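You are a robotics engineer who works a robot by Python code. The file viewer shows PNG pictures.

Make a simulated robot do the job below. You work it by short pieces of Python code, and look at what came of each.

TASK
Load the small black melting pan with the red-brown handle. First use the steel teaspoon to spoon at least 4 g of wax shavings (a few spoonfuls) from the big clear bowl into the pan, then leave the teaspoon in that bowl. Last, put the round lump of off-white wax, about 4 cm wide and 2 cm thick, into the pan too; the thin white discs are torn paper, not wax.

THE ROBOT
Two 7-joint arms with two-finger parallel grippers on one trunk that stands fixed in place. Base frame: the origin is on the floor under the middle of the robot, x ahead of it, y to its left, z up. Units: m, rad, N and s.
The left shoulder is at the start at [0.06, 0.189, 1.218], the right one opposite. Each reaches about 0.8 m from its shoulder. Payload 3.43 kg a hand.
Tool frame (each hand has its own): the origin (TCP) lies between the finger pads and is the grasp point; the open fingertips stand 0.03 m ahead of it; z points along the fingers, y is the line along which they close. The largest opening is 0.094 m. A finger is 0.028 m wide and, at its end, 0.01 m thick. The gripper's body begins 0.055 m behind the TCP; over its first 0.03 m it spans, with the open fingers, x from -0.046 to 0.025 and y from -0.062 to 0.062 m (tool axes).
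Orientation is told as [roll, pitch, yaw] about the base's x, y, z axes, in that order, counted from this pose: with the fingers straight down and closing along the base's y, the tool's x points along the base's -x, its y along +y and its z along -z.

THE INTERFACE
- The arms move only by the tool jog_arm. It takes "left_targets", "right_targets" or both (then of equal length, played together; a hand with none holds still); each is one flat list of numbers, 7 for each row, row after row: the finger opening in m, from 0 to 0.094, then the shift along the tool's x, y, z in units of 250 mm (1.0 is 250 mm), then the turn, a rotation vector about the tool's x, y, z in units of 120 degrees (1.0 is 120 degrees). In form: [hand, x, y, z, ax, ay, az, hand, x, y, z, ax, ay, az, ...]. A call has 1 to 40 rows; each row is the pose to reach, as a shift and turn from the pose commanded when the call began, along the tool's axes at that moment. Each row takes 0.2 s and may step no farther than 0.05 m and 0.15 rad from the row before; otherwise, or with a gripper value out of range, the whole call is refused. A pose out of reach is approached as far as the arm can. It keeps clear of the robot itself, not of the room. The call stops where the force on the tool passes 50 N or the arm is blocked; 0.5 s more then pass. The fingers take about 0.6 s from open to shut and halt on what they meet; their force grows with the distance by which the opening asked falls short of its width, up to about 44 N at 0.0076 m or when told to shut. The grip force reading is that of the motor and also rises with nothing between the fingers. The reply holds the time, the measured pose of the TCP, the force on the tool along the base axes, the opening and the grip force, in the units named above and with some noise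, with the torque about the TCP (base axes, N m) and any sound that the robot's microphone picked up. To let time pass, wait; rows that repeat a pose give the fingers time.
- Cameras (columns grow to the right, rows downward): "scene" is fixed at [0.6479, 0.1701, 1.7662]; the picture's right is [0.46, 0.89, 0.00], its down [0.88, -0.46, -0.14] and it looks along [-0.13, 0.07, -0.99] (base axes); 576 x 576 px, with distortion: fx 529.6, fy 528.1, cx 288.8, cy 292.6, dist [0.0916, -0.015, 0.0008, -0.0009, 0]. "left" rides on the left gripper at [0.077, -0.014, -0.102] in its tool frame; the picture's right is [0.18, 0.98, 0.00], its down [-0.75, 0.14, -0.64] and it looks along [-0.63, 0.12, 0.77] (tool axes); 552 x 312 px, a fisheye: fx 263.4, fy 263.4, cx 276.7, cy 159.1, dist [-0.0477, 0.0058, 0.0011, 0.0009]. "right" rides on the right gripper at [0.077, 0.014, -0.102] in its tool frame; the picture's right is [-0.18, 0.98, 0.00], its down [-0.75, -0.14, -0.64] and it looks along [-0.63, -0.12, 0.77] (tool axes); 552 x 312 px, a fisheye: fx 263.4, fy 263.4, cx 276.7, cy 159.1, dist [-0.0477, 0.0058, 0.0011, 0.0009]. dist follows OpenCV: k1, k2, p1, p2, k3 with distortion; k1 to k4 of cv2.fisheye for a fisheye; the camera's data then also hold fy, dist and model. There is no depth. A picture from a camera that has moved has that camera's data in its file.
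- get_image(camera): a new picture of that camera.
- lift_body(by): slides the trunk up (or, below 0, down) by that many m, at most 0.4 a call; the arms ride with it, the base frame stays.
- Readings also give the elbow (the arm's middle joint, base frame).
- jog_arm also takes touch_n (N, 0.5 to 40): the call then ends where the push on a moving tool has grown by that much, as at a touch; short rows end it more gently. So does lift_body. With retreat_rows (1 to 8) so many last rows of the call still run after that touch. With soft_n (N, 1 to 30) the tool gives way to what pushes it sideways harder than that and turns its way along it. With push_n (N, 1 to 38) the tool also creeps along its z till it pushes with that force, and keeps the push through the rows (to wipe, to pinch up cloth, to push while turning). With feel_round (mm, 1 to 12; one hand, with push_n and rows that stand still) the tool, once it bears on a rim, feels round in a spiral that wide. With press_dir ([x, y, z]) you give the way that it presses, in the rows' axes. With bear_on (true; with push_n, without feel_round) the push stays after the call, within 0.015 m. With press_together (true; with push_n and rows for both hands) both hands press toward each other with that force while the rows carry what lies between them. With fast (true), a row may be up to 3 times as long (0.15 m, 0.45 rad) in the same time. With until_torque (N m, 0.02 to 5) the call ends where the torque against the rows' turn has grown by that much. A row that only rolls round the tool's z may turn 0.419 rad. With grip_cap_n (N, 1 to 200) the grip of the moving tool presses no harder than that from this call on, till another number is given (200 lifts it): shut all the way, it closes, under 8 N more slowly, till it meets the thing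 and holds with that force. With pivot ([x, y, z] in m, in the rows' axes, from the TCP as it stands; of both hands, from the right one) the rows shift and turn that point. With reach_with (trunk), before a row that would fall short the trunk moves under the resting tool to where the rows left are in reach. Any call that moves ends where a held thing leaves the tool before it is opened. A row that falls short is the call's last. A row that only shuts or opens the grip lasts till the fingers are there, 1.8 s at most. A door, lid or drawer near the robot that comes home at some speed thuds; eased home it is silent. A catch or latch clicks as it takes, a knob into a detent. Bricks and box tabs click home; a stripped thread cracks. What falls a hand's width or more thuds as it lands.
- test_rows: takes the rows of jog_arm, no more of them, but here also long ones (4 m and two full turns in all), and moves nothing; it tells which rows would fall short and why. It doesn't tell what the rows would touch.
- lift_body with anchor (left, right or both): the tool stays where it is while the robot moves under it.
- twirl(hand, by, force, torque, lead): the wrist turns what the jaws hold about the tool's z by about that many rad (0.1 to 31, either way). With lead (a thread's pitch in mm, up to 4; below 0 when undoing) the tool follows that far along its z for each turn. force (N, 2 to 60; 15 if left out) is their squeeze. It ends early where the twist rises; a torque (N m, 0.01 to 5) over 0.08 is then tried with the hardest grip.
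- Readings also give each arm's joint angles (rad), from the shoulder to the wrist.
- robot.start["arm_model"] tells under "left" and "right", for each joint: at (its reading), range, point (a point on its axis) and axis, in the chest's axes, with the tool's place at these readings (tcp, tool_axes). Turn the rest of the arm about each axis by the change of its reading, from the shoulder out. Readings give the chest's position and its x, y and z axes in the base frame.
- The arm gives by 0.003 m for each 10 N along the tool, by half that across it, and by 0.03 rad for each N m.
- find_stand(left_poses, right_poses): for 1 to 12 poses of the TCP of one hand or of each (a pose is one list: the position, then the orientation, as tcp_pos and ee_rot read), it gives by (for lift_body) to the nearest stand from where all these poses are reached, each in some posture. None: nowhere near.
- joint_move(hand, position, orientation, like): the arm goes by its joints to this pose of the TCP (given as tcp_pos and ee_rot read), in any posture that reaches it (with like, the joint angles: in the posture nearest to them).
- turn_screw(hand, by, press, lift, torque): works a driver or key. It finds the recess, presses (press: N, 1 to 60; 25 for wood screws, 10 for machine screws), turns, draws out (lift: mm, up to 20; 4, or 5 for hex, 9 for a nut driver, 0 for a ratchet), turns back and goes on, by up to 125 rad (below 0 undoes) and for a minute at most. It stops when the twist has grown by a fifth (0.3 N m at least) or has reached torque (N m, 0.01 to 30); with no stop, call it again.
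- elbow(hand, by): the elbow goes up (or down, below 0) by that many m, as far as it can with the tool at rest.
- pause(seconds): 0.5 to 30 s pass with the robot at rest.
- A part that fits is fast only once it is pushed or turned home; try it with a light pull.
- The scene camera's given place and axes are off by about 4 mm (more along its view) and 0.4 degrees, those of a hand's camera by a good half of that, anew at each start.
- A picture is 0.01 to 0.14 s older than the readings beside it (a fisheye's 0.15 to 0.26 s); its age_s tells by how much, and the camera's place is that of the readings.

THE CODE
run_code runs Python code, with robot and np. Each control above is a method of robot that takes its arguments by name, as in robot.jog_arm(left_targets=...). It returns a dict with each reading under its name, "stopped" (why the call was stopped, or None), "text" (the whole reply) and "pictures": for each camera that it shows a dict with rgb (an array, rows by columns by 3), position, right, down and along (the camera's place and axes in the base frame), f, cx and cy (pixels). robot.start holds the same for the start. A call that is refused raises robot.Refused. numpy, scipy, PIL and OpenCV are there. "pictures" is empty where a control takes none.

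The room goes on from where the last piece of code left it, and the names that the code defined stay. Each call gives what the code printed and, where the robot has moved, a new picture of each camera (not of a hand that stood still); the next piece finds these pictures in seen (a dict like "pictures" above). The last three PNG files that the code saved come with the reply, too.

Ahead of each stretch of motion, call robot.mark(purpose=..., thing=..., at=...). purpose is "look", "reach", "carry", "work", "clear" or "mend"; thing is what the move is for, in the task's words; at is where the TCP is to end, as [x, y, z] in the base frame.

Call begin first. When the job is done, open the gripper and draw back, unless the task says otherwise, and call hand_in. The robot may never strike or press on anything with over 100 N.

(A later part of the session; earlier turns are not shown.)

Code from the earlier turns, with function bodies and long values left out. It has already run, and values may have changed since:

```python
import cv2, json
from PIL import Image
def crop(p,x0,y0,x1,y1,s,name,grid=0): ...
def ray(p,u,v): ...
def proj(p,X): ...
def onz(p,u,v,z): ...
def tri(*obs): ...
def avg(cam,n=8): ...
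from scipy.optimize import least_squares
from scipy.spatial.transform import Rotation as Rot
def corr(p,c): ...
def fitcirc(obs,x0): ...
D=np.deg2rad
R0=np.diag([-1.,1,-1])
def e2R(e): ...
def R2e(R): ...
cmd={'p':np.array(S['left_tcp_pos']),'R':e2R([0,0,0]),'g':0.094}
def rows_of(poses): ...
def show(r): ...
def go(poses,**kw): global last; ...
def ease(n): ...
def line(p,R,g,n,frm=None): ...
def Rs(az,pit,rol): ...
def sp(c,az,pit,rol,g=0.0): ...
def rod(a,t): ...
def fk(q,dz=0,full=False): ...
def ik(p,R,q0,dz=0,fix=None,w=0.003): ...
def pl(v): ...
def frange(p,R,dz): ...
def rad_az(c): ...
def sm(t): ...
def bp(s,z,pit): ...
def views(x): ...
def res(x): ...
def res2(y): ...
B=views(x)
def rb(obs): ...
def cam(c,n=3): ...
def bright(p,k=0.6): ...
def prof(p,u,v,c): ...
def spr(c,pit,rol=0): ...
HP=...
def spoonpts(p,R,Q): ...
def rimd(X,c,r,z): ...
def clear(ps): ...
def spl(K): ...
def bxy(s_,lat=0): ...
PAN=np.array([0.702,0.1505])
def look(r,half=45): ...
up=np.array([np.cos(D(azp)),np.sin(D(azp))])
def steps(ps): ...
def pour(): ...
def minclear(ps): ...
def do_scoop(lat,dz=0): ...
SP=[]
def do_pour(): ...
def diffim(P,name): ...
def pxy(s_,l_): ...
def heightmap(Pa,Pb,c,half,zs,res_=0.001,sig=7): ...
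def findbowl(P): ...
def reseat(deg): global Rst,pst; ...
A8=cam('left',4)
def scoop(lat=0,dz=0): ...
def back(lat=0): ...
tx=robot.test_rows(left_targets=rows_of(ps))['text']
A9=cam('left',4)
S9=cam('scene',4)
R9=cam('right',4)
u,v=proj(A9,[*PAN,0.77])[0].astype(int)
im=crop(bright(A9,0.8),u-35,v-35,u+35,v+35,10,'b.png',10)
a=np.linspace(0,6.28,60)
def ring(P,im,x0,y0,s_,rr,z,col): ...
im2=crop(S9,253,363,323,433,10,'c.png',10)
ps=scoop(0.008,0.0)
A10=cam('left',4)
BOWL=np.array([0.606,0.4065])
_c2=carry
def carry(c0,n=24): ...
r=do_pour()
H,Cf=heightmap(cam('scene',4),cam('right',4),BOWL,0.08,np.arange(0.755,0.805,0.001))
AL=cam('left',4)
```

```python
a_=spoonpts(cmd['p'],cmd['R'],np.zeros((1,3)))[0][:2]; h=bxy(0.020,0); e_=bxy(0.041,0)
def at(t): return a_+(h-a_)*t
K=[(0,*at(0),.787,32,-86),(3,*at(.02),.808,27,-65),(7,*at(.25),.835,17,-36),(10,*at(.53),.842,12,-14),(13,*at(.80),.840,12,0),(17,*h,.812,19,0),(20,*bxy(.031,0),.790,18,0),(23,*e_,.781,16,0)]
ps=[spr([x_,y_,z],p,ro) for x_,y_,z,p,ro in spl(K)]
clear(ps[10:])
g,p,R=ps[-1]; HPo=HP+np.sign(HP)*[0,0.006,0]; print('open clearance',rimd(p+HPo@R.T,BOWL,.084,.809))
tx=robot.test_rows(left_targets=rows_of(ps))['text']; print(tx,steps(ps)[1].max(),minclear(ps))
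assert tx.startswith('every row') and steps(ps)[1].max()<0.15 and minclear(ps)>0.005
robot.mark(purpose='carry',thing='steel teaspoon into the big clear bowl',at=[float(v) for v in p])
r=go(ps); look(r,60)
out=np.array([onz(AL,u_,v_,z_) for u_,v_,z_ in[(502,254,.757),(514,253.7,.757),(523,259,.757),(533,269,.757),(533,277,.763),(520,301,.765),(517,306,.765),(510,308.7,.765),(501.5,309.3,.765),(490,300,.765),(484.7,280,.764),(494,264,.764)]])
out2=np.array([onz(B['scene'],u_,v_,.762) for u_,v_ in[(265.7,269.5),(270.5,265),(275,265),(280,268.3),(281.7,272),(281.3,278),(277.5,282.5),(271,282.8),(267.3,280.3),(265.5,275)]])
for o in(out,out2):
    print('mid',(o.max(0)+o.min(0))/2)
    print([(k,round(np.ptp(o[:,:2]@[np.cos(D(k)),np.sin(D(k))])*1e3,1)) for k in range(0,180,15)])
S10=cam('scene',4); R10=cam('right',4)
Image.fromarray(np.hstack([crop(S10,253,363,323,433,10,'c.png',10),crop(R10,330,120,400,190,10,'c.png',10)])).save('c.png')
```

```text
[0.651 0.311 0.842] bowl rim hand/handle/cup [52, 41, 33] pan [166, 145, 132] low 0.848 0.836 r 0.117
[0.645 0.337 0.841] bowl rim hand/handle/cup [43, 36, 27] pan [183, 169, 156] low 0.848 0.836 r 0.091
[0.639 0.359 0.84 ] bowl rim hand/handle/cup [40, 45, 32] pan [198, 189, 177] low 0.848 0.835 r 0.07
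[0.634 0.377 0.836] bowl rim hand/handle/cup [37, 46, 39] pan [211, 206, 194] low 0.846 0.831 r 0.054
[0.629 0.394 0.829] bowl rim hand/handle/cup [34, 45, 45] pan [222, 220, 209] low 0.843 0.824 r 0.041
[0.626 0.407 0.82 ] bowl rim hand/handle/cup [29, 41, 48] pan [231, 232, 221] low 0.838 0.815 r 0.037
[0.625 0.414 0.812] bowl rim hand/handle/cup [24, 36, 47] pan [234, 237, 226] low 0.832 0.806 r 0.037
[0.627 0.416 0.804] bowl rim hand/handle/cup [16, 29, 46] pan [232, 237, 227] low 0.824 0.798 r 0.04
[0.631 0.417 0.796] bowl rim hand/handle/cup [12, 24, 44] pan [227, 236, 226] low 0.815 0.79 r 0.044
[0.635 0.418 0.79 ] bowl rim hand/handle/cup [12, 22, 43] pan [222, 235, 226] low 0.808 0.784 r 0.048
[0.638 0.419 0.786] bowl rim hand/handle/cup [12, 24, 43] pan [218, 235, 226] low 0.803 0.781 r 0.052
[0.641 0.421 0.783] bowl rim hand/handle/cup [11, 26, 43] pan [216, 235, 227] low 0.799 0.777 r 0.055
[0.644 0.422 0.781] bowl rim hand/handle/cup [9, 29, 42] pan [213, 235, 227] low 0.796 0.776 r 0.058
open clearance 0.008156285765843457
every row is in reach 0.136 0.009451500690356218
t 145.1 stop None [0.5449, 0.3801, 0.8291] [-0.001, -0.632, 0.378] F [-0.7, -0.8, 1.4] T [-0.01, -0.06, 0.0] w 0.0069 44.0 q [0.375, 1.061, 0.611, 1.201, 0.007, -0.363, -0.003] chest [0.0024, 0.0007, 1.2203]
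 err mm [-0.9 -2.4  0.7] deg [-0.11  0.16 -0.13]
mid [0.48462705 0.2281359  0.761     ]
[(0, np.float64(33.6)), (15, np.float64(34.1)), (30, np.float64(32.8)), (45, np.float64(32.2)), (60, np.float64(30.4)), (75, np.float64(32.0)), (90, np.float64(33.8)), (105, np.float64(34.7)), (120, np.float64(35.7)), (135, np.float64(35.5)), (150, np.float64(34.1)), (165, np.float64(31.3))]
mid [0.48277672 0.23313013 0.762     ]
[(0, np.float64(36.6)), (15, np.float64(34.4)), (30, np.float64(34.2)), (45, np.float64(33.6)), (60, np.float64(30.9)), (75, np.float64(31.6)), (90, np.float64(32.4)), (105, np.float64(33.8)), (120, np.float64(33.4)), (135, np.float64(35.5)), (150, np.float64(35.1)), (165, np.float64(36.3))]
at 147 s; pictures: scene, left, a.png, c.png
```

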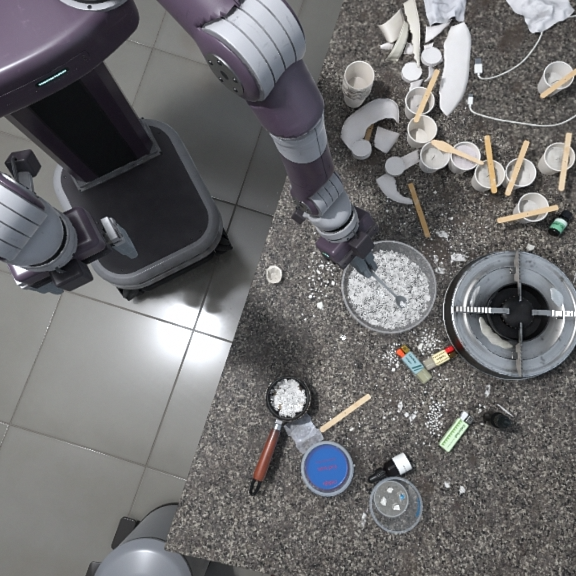

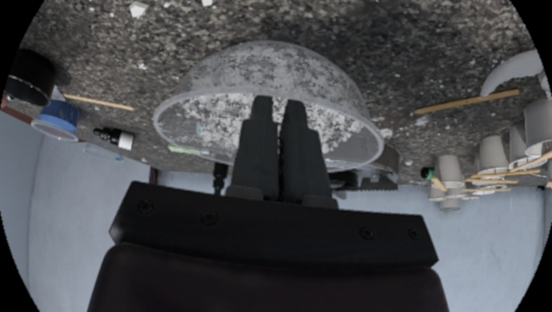

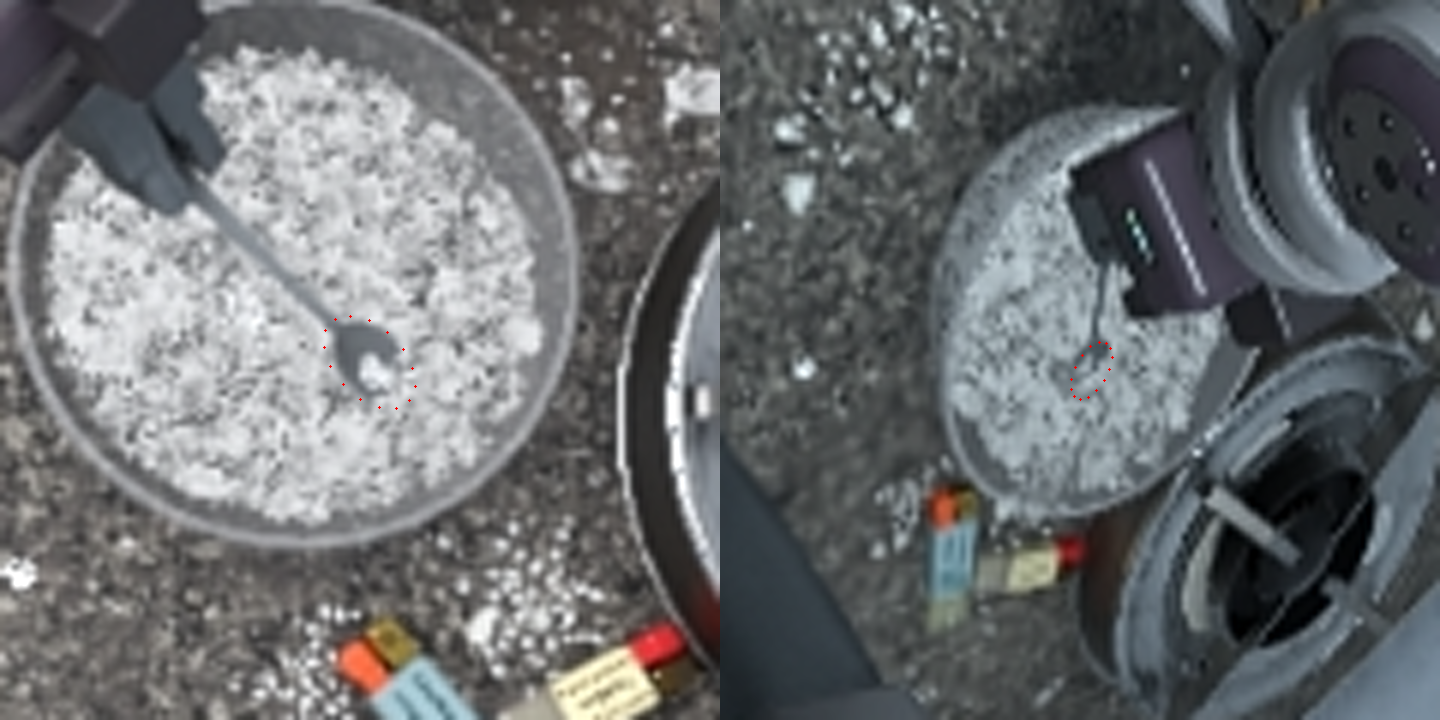

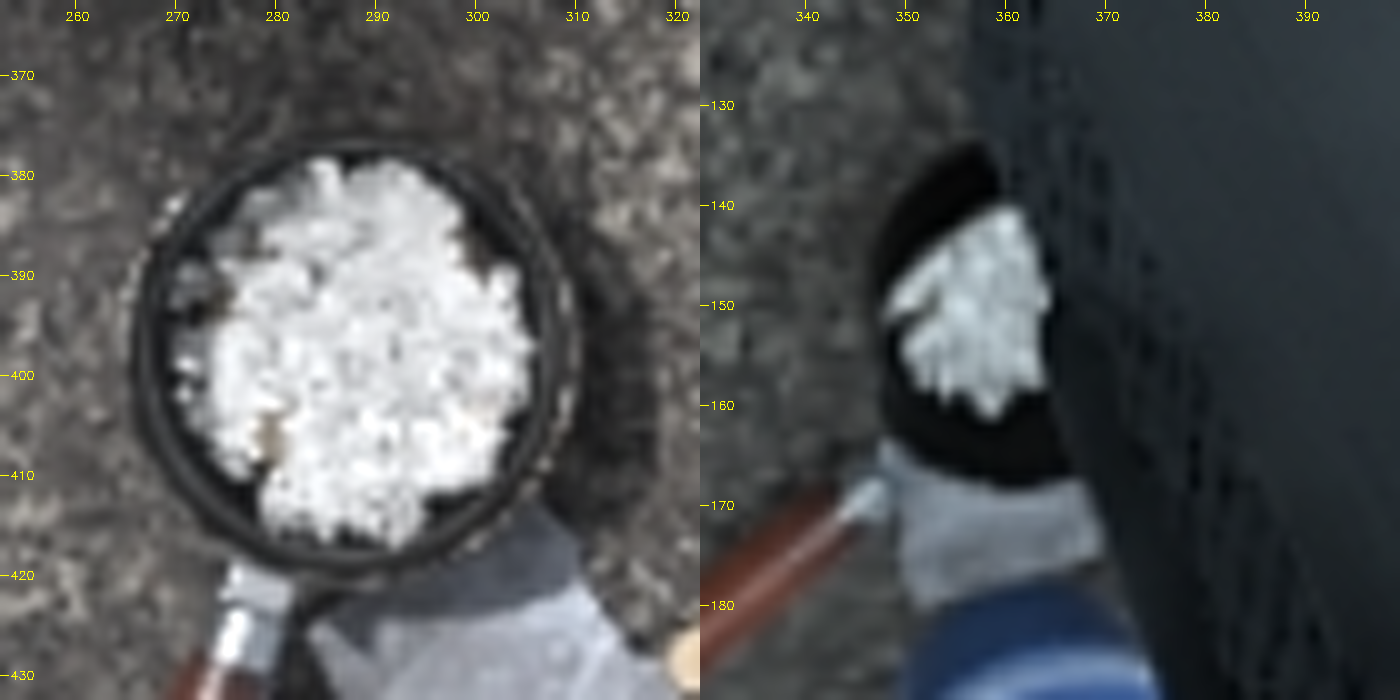

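```python
LUMP=np.array([0.4835,0.2325]); TH=27
def Rt(c,th): return Rot.from_euler('ZY',[rad_az(c),-th],degrees=True).as_matrix()@R0
Rl=Rt(LUMP,TH); lt=np.array([0.006,0,0.028])   # lump's middle in the tool frame
pl_=np.array([*LUMP,0.758])-Rl@lt
print(pl_,'low corner',pl_+Rl@[.014,0,.03])
Rp_=Rt(PAN,TH); pp=np.array([*(PAN-0.002*up),0.772])-Rp_@lt
ppre=pl_-0.045*Rl[:,2]
p0,Ra=cmd['p'].copy(),cmd['R'].copy(); th0=np.rad2deg(np.arccos(-Ra[2,2]))
p1=p0-0.012*Ra[:,2]+[0,0,0.032]
K=[(0,*p0,th0,.02),(3,*p1,th0,.02),(6,0.497,0.335,0.878,33,.04),(9,0.462,0.262,0.852,29,.055),(12,*ppre,TH,.058)]
ps=[(g_,np.array([x_,y_,z]),Rt([x_,y_],t_)) for x_,y_,z,t_,g_ in spl(K)]
print(robot.test_rows(left_targets=rows_of(ps+[(.05,pl_,Rl),(.03,pl_+[0,0,.05],Rl),(.03,pp+[0,0,.035],Rp_),(.03,pp-[0,0,.006],Rp_)]))['text'],[round(rimd(p+(HP+np.sign(HP)*[0,g/2,0])@R.T,BOWL,.084,.809),3) for g,p,R in ps])
robot.mark(purpose='clear',thing='steel teaspoon in the big clear bowl',at=[float(v) for v in p1])
r=go([(0.02,p0,Ra),(0.02,p0,Ra)]+ps[:3])
if r['stopped'] is None:
    robot.mark(purpose='reach',thing='round lump of off-white wax',at=[float(v) for v in pl_])
    r=go(ps[3:])
A11=cam('left',4); S11=cam('scene',4)
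crop(A11,190,20,380,160,6,'a.png',10); crop(S11,325,225,455,345,8,'b.png',10)
print(proj(A11,[*LUMP,0.758]),findbowl(S11))
```

```text
[0.47617352 0.23174091 0.78567213] low corner [0.47731305 0.23185898 0.75258606]
left hand would fall short: row 15, 16 (row 15: the arm can't take that pose from this posture; short by 0.067 m and 0.052 rad; another posture of the arm reaches the last pose; with reach_with the robot looks for a place from which the rows are in reach) [np.float64(0.02), np.float64(0.027), np.float64(0.032), np.float64(0.033), np.float64(0.039), np.float64(0.051), np.float64(0.058), np.float64(0.068), np.float64(0.079), np.float64(0.087), np.float64(0.095), np.float64(0.1)]
t 152.6 stop None [0.5376, 0.3774, 0.8712] [0.001, -0.634, 0.376] F [0.5, 0.4, 1.1] T [-0.02, 0.0, -0.03] w 0.02 0.0 q [0.375, 0.904, 0.639, 1.323, 0.012, -0.36, -0.009] chest [0.0024, 0.0006, 1.2203]
 err mm [-1.6 -2.4  1.2] deg [ 0.01  0.09 -0.18]
t 155.2 stop None [0.456, 0.2294, 0.8281] [-0.002, -0.47, 0.102] F [0.1, -0.7, -0.7] T [-0.03, 0.03, 0.03] w 0.0579 0.1 q [0.099, 0.833, 0.808, 1.522, 0.002, -0.49, 0.002] chest [0.0028, -0.0, 1.2206]
 err mm [ 0.1 -0.2  2.3] deg [-0.11  0.06 -0.12]
[[277.95048725  78.7959964 ]] (array([0.607 , 0.4065]), np.float32(57.92016))
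at 155 s; pictures: scene, left, a.png, b.png
```

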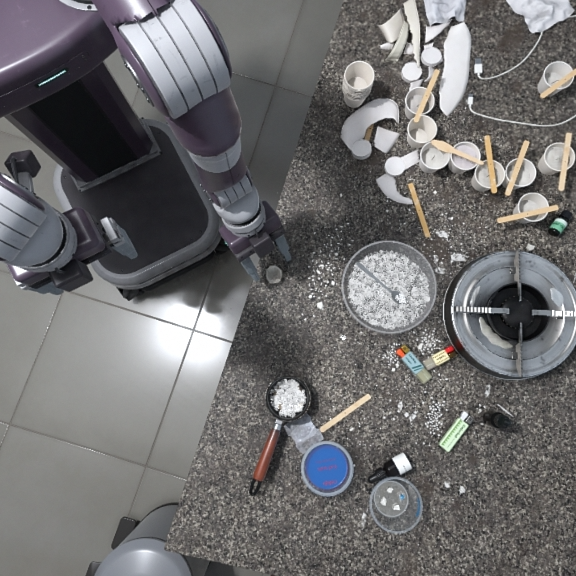

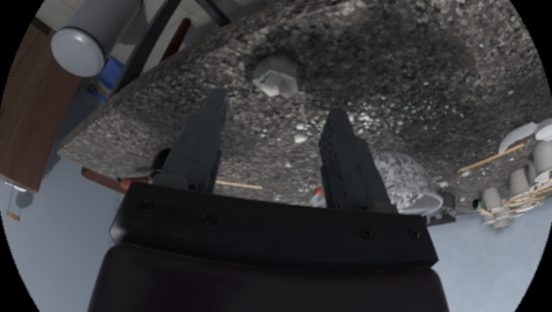

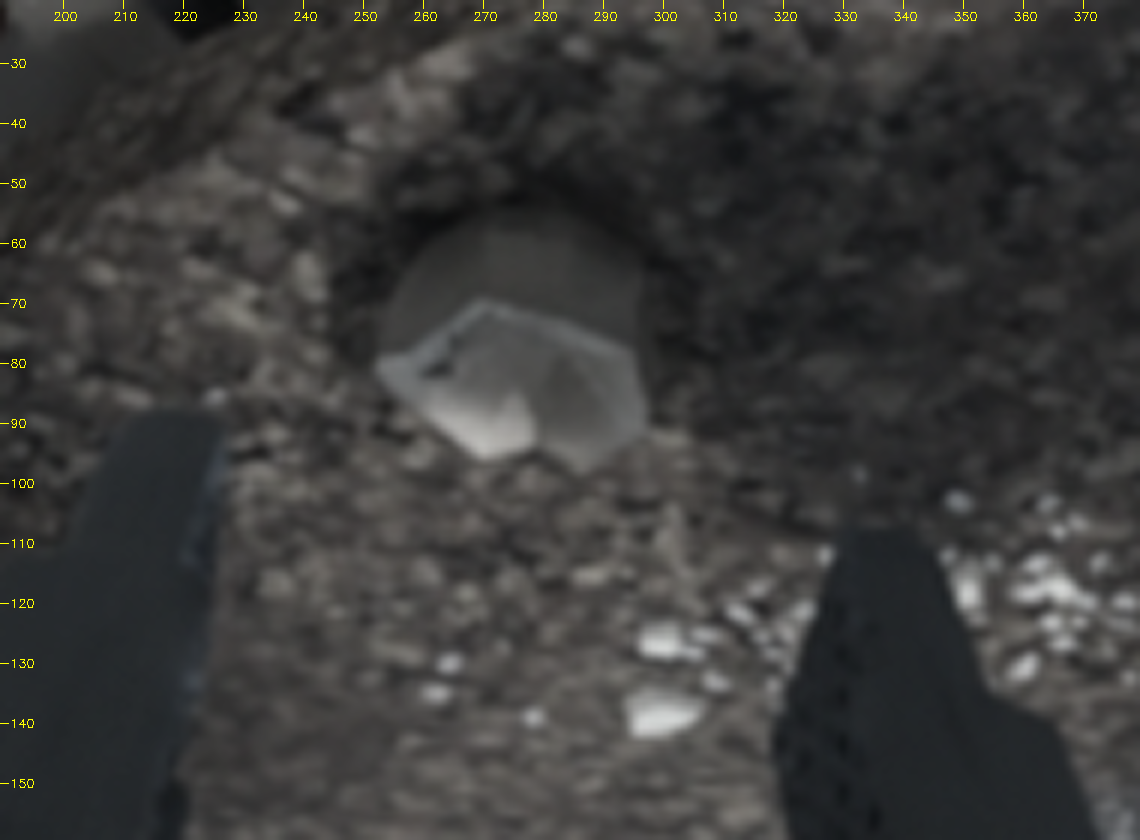

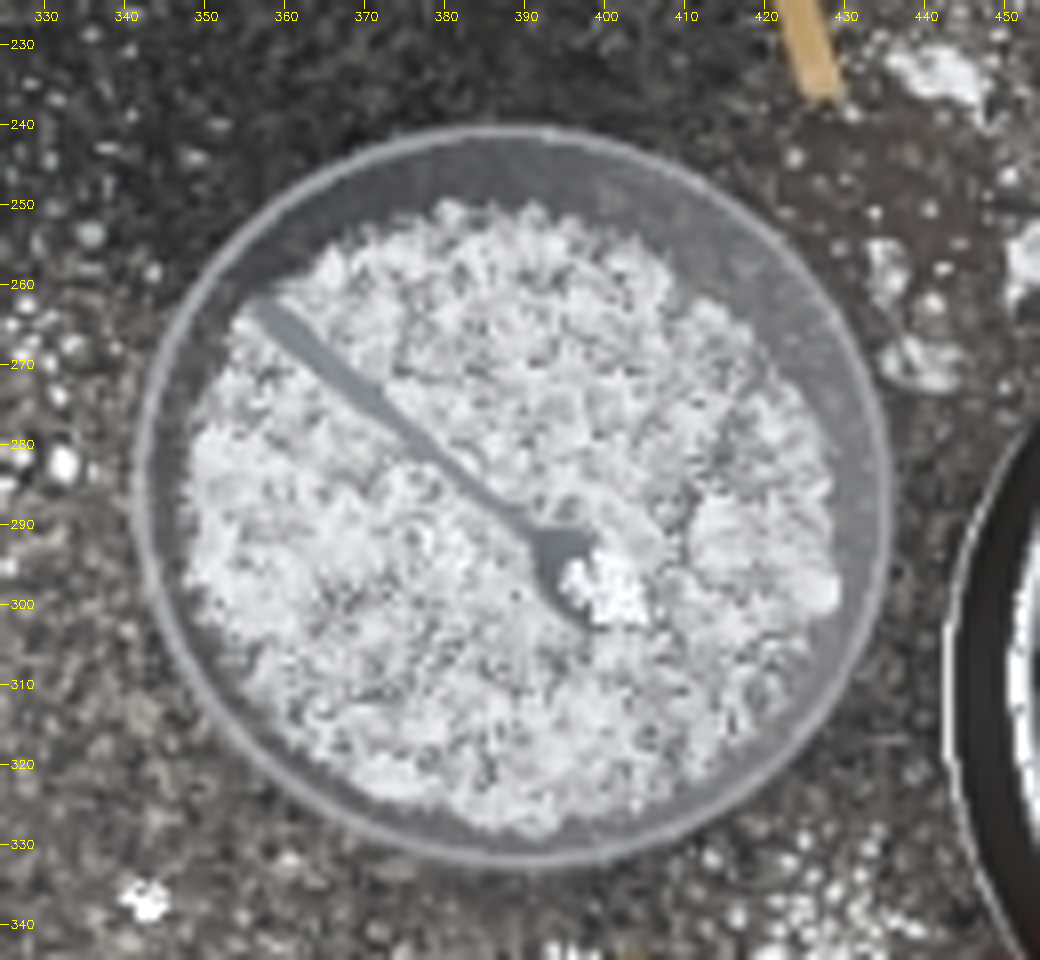

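```python
LUMP=np.array([0.4832,0.231])
def lumppath(TH,zend=0.772):
    Rl=Rt(LUMP,TH); pl_=np.array([*LUMP,0.758])-Rl@lt
    a=LUMP; b=PAN-0.002*up
    K=[(0,0,.758),(2,0.01,.785),(5,0.28,.812),(8,0.74,.815),(12,1,.802)]
    ps=[]
    for t,z in spl(K):
        c=a+(b-a)*t; R=Rt(c,TH); ps.append((0.0,np.array([*c,z])-R@lt,R))
    R=Rt(b,TH); end=(0.0,np.array([*b,zend])-R@lt,R)
    return (0.05,pl_,Rl),ps,end
for th in(22,25,27,30,33):
    g_,ps,end=lumppath(th,0.766)
    print(th,robot.test_rows(left_targets=rows_of([g_]+ps+[end]))['text'])
```

```text
22 left hand would fall short: row 14 (row 14: the arm is stretched; short by 0.023 m and 0.0 rad; the last pose is in reach with the trunk moved by -0.05 m; with reach_with the robot looks for a place from which the rows are in reach)
25 every row is in reach
27 every row is in reach
30 every row is in reach
33 every row is in reach
at 155 s; pictures: scene
```

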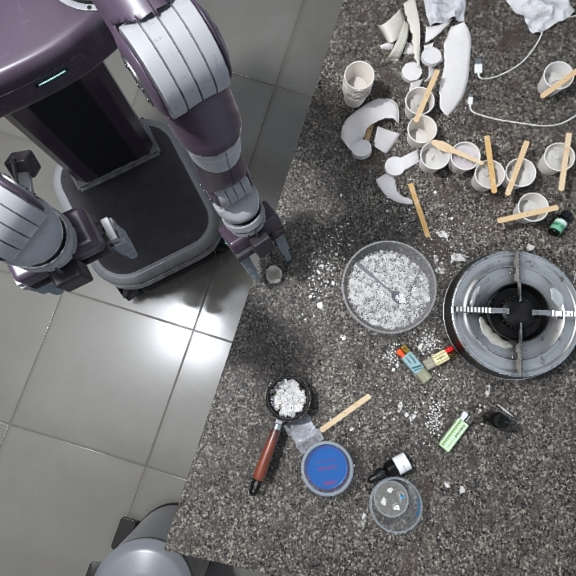

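```python
TH=28; g_,psl,end=lumppath(TH)
pl_=g_[1]-[0,0,0.0008]
robot.mark(purpose='reach',thing='round lump of off-white wax',at=[float(v) for v in pl_])
r=go(line(pl_,g_[2],0.046,5))
if r['stopped'] is None:
    r=go([(0.0,cmd['p'],cmd['R'])],grip_cap_n=12)
A12=cam('left',4); S12=cam('scene',4)
crop(bright(A12),200,50,360,180,6,'a.png',10); crop(S12,240,230,310,300,10,'b.png',10)
Pl=np.array(r['left_tcp_pos']); Rlm=e2R(r['left_ee_rot']); ltm=Rlm.T@(np.array([*LUMP,0.758])-Pl); print(ltm)
```

```text
t 156.7 stop None [0.4746, 0.2281, 0.7854] [-0.004, -0.488, 0.105] F [0.4, 0.0, 0.2] T [-0.02, -0.02, -0.03] w 0.045 0.1 q [0.094, 1.011, 0.771, 1.354, 0.002, -0.483, 0.007] chest [0.0027, -0.0, 1.2206]
 err mm [-0.8 -2.1  0.7] deg [-0.21  0.02  0.19]
t 157.9 stop None [0.4748, 0.2279, 0.7852] [-0.001, -0.489, 0.099] F [0.5, 0.7, 0.4] T [0.04, -0.01, 0.02] w 0.033 12.0 q [0.091, 1.011, 0.77, 1.354, 0.012, -0.483, -0.002] chest [0.0028, -0.0, 1.2206]
 err mm [-0.6 -2.3  0.5] deg [-0.05 -0.02 -0.07]
[0.00512729 0.00228266 0.02808043]
at 158 s; pictures: scene, left, a.png, b.png
```

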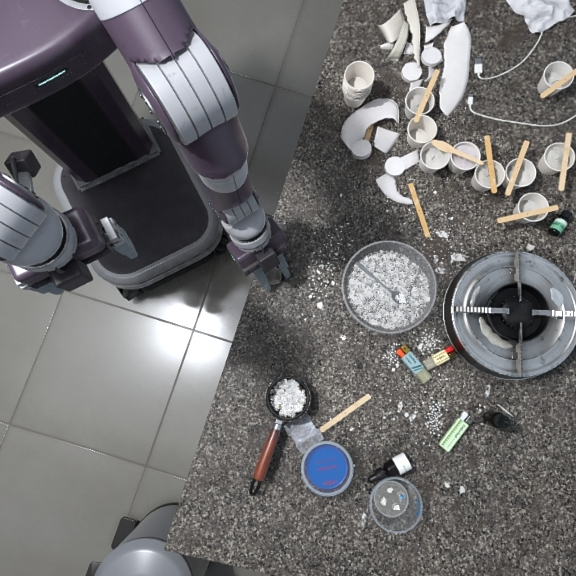

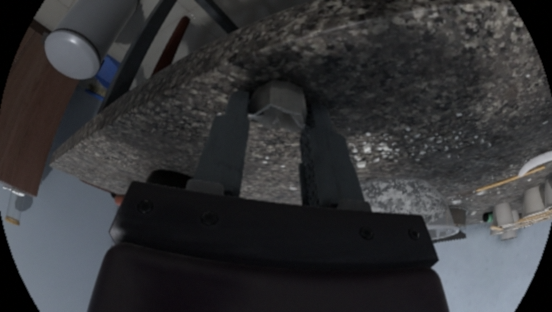

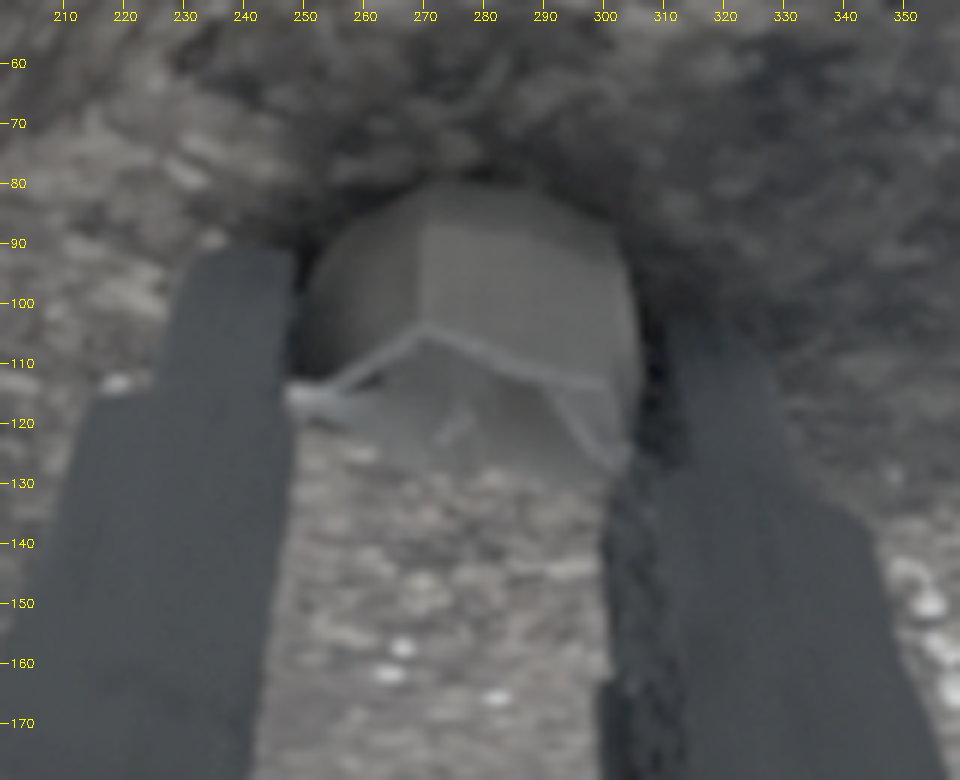

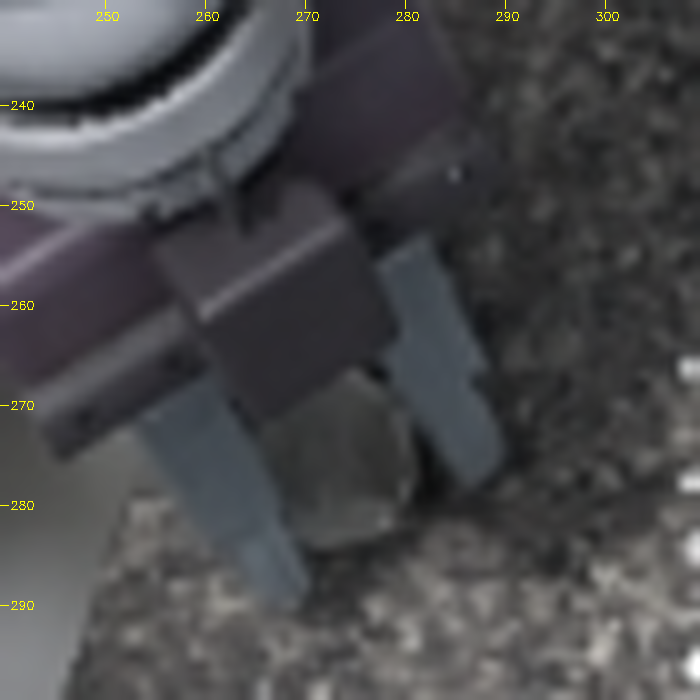

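```python
print(robot.test_rows(left_targets=rows_of(psl+[end]))['text'],steps(psl)[0].max())
robot.mark(purpose='carry',thing='round lump of off-white wax into the melting pan',at=[float(v) for v in end[1]])
r=go(psl)
A13=cam('left',4); S13=cam('scene',4)
im=crop(bright(A13),190,20,370,180,5,'a.png',10); ring(A13,im,190,20,5,.04,.783,(255,0,0)); Image.fromarray(im).save('a.png')
crop(S13,245,350,325,430,10,'b.png',10)
```

```text
every row is in reach 0.041
t 161.6 stop None [0.6915, 0.1509, 0.8291] [-0.005, -0.489, -0.057] F [-0.7, 0.0, -0.1] T [-0.02, -0.03, 0.01] w 0.0329 11.9 q [-0.063, 1.59, -0.009, 0.768, 0.0, 0.302, 0.003] chest [0.0033, 0.0005, 1.2161]
 err mm [-0.7 -0.2 -0.4] deg [-0.25 -0.   -0.  ]
at 162 s; pictures: scene, left, a.png, b.png
```

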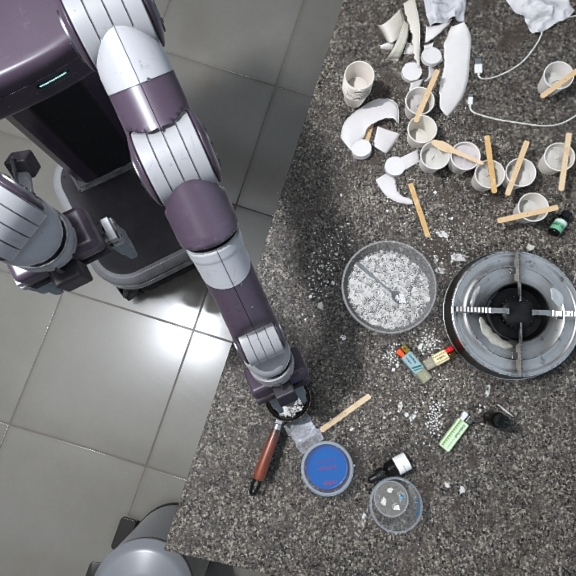

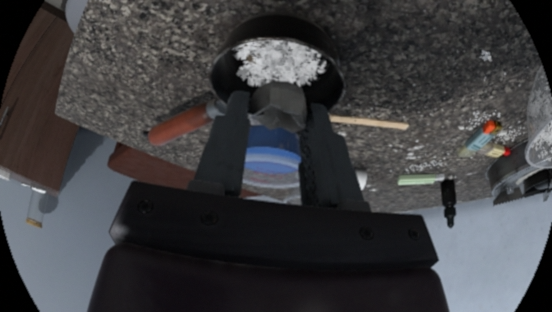

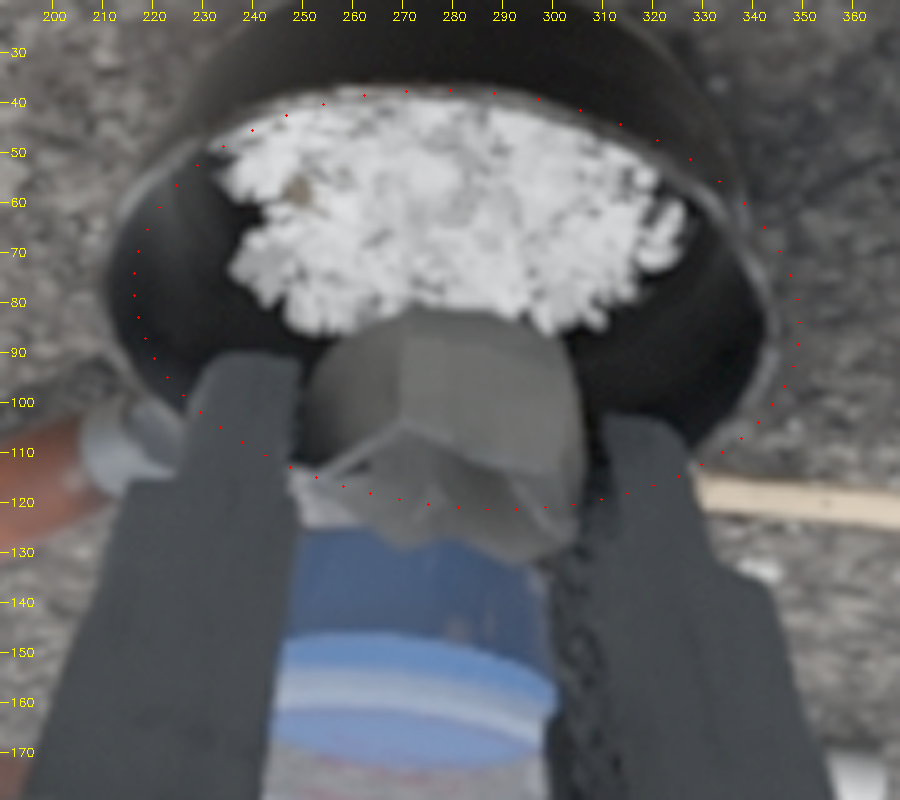

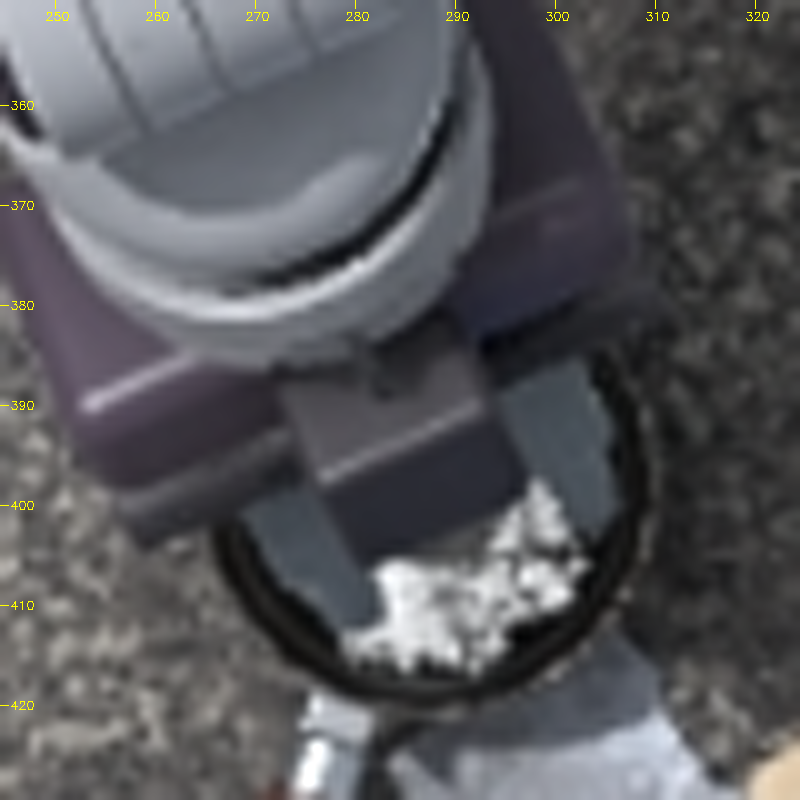

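```python
Q=np.array([onz(A13,u_,v_,0.783)[:2] for u_,v_ in[(210.3,77),(344.8,84),(274,36),(219,55),(336,62),(221,103),(335,106)]])
f=least_squares(lambda x:np.linalg.norm(Q-x[:2],axis=1)-x[2],[*PAN,.04]); print(f.x,f.fun.round(4))
PAN2=0.8*f.x[:2]+0.2*PAN
b=PAN2-0.002*up; R=Rt(b,TH); pe=np.array([*b,0.769])-R@lt
r=go(line(pe,R,0.0,10),touch_n=2.0)
print('lump centre',np.array(r['left_tcp_pos'])+e2R(r['left_ee_rot'])@[.005,0,.028])
A14=cam('left',4); crop(bright(A14),180,40,380,190,5,'a.png',10); crop(cam('scene',4),245,350,325,430,10,'b.png',10)
```

```text
[0.70359291 0.14685046 0.04139329] [-0.0011 -0.0002  0.0006 -0.0004  0.0004  0.0012 -0.0005]
t 164.4 stop stopped in row 10 (left hand): the force on the tool changed by as much as was asked; the commanded pose now lies on the row's line, as far along as the tool got [0.6926, 0.1469, 0.7978] [-0.003, -0.489, -0.057] F [0.5, -1.6, 1.9] T [0.01, -0.05, 0.0] w 0.0329 11.8 q [-0.068, 1.752, -0.061, 0.604, -0.007, 0.356, 0.016] chest [0.003, 0.0004, 1.2161]
time_s: 164.4
left_tcp_pos: [0.6926, 0.1469, 0.7978]
left_ee_rot: [-0.003, -0.489, -0.057]
left_force: [0.5, -1.6, 1.9]
left_ft_torque: [0.01, -0.05, 0.0]
left_grip_width: 0.0329
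left_grip_force: 11.8
left_joint angles: [-0.068, 1.752, -0.061, 0.604, -0.007, 0.356, 0.016]
left_elbow: [0.3711, 0.1666, 1.1367]
right_tcp_pos: [0.4132, 0.0074, 1.1029]
right_ee_rot: [-0.001, 0.001, 0.0]
right_force: [-0.1, -0.3, 0.0]
right_ft_torque: [-0.01, 0.03, -0.01]
right_grip_width: 0.0939
right_grip_force: 0.0
right_joint angles: [-0.508, 0.246, 0.534, 1.504, -0.002, 0.859, 0.51]
right_elbow: [0.211, -0.1042, 1.461]
left joints allow a turn about the tool's z of: [2.967, -2.967]
trunk travel left (down, up): [-0.789, 0.201]
chest position: [0.003, 0.0004, 1.2161]
chest axes: [[1.0, 0.0, -0.0021], [0.0, 1.0, -0.0004], [0.0021, 0.0004, 1.0]]
stopped in row 10 (left hand): the force on the tool changed by as much as was asked; the commanded pose now lies on the row's line, as far along as the tool got
lump centre [0.70131976 0.1463183  0.77073291]
at 166 s; pictures: scene, left, a.png, b.png
```

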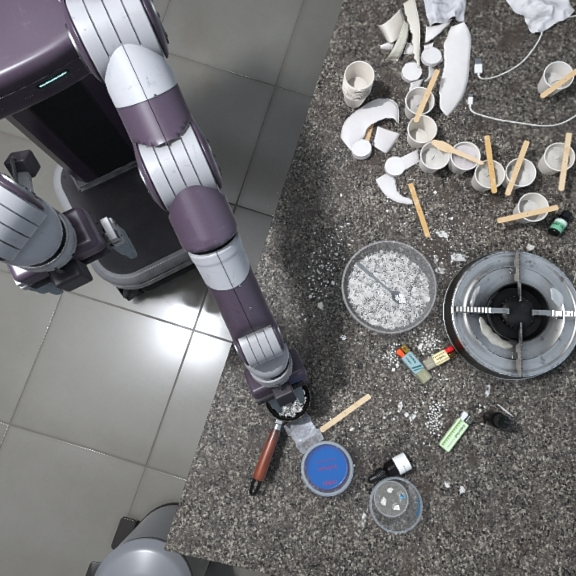

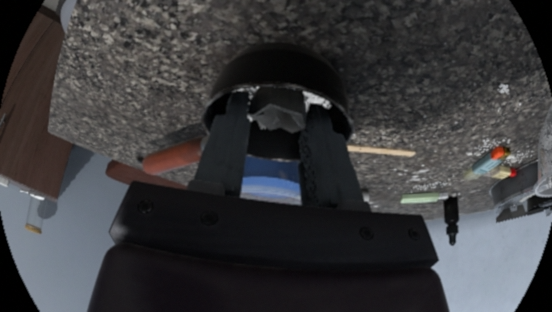

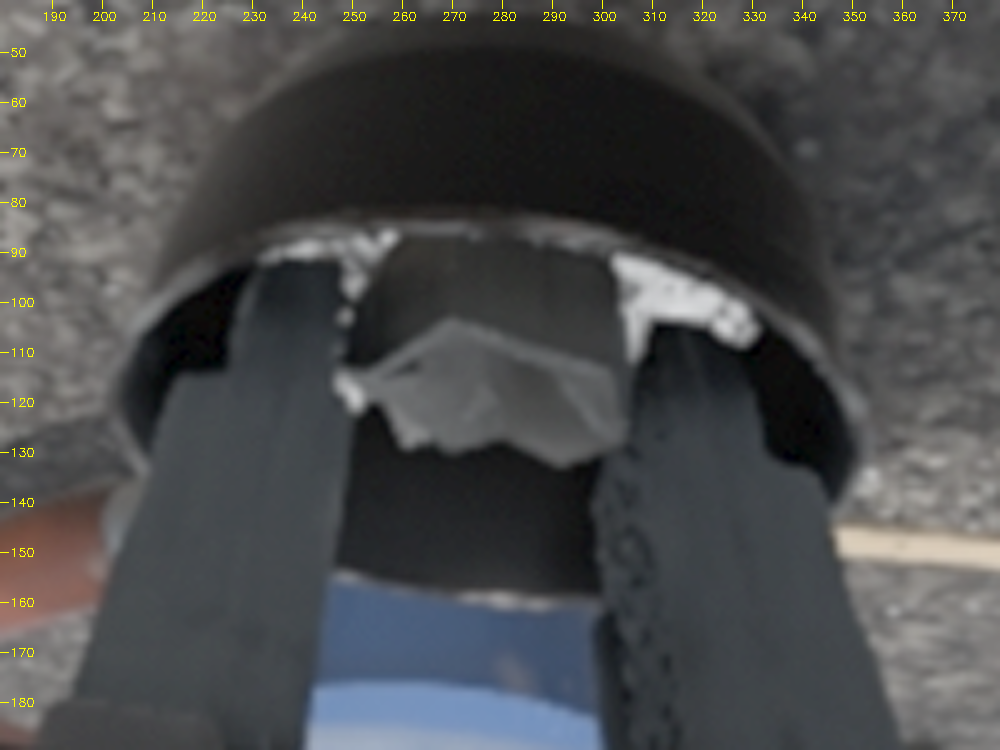

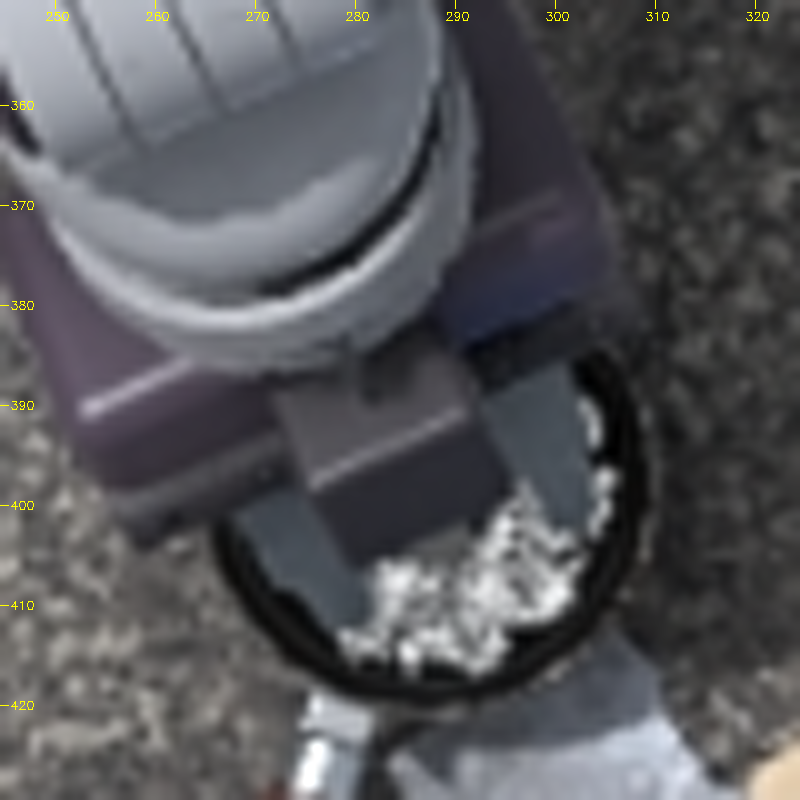

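```python
p0,Ra=cmd['p'].copy(),cmd['R'].copy()
pf=np.array([0.56,0.20,0.94])
K=[(0,*p0,.039),(3,*(p0+[-0.003,0,0.034]),.039),(5,*(p0+[-0.028,0.006,0.074]),.06),(10,*pf,.094)]
ps=[(.039,p0,Ra),(.039,p0,Ra)]+[(min(g_,.094),np.array([x_,y_,z]),Rt([x_,y_],TH)) for x_,y_,z,g_ in spl(K)]
tx=robot.test_rows(left_targets=rows_of(ps))['text']; print(tx,steps(ps)[0].max()); assert tx.startswith('every row')
robot.mark(purpose='clear',thing='round lump of wax in the melting pan',at=[float(v) for v in pf])
r=go(ps)
SF=cam('scene',4); AF=cam('left',4)
crop(SF,240,225,450,440,5,'a.png',20); diffim(SF,'d.png')
u,v=proj(AF,[*PAN,0.77])[0].astype(int); crop(bright(AF,.8),max(u-60,0),max(v-50,0),u+60,max(v-50,0)+100,8,'b.png',10)
print(findbowl(SF))
```

```text
every row is in reach 0.031
t 172.4 stop None [0.5605, 0.2011, 0.9408] [0.005, -0.491, 0.013] F [-0.7, -0.2, 0.2] T [0.0, 0.05, 0.02] w 0.094 0.0 q [0.023, 0.808, 0.328, 1.639, 0.003, -0.124, -0.014] chest [0.0012, 0.0003, 1.2175]
 err mm [0.5 1.1 0.8] deg [ 0.26 -0.13 -0.42]
(array([0.607, 0.406]), np.float32(65.836975))
at 172 s; pictures: scene, left, a.png, d.png, b.png
```

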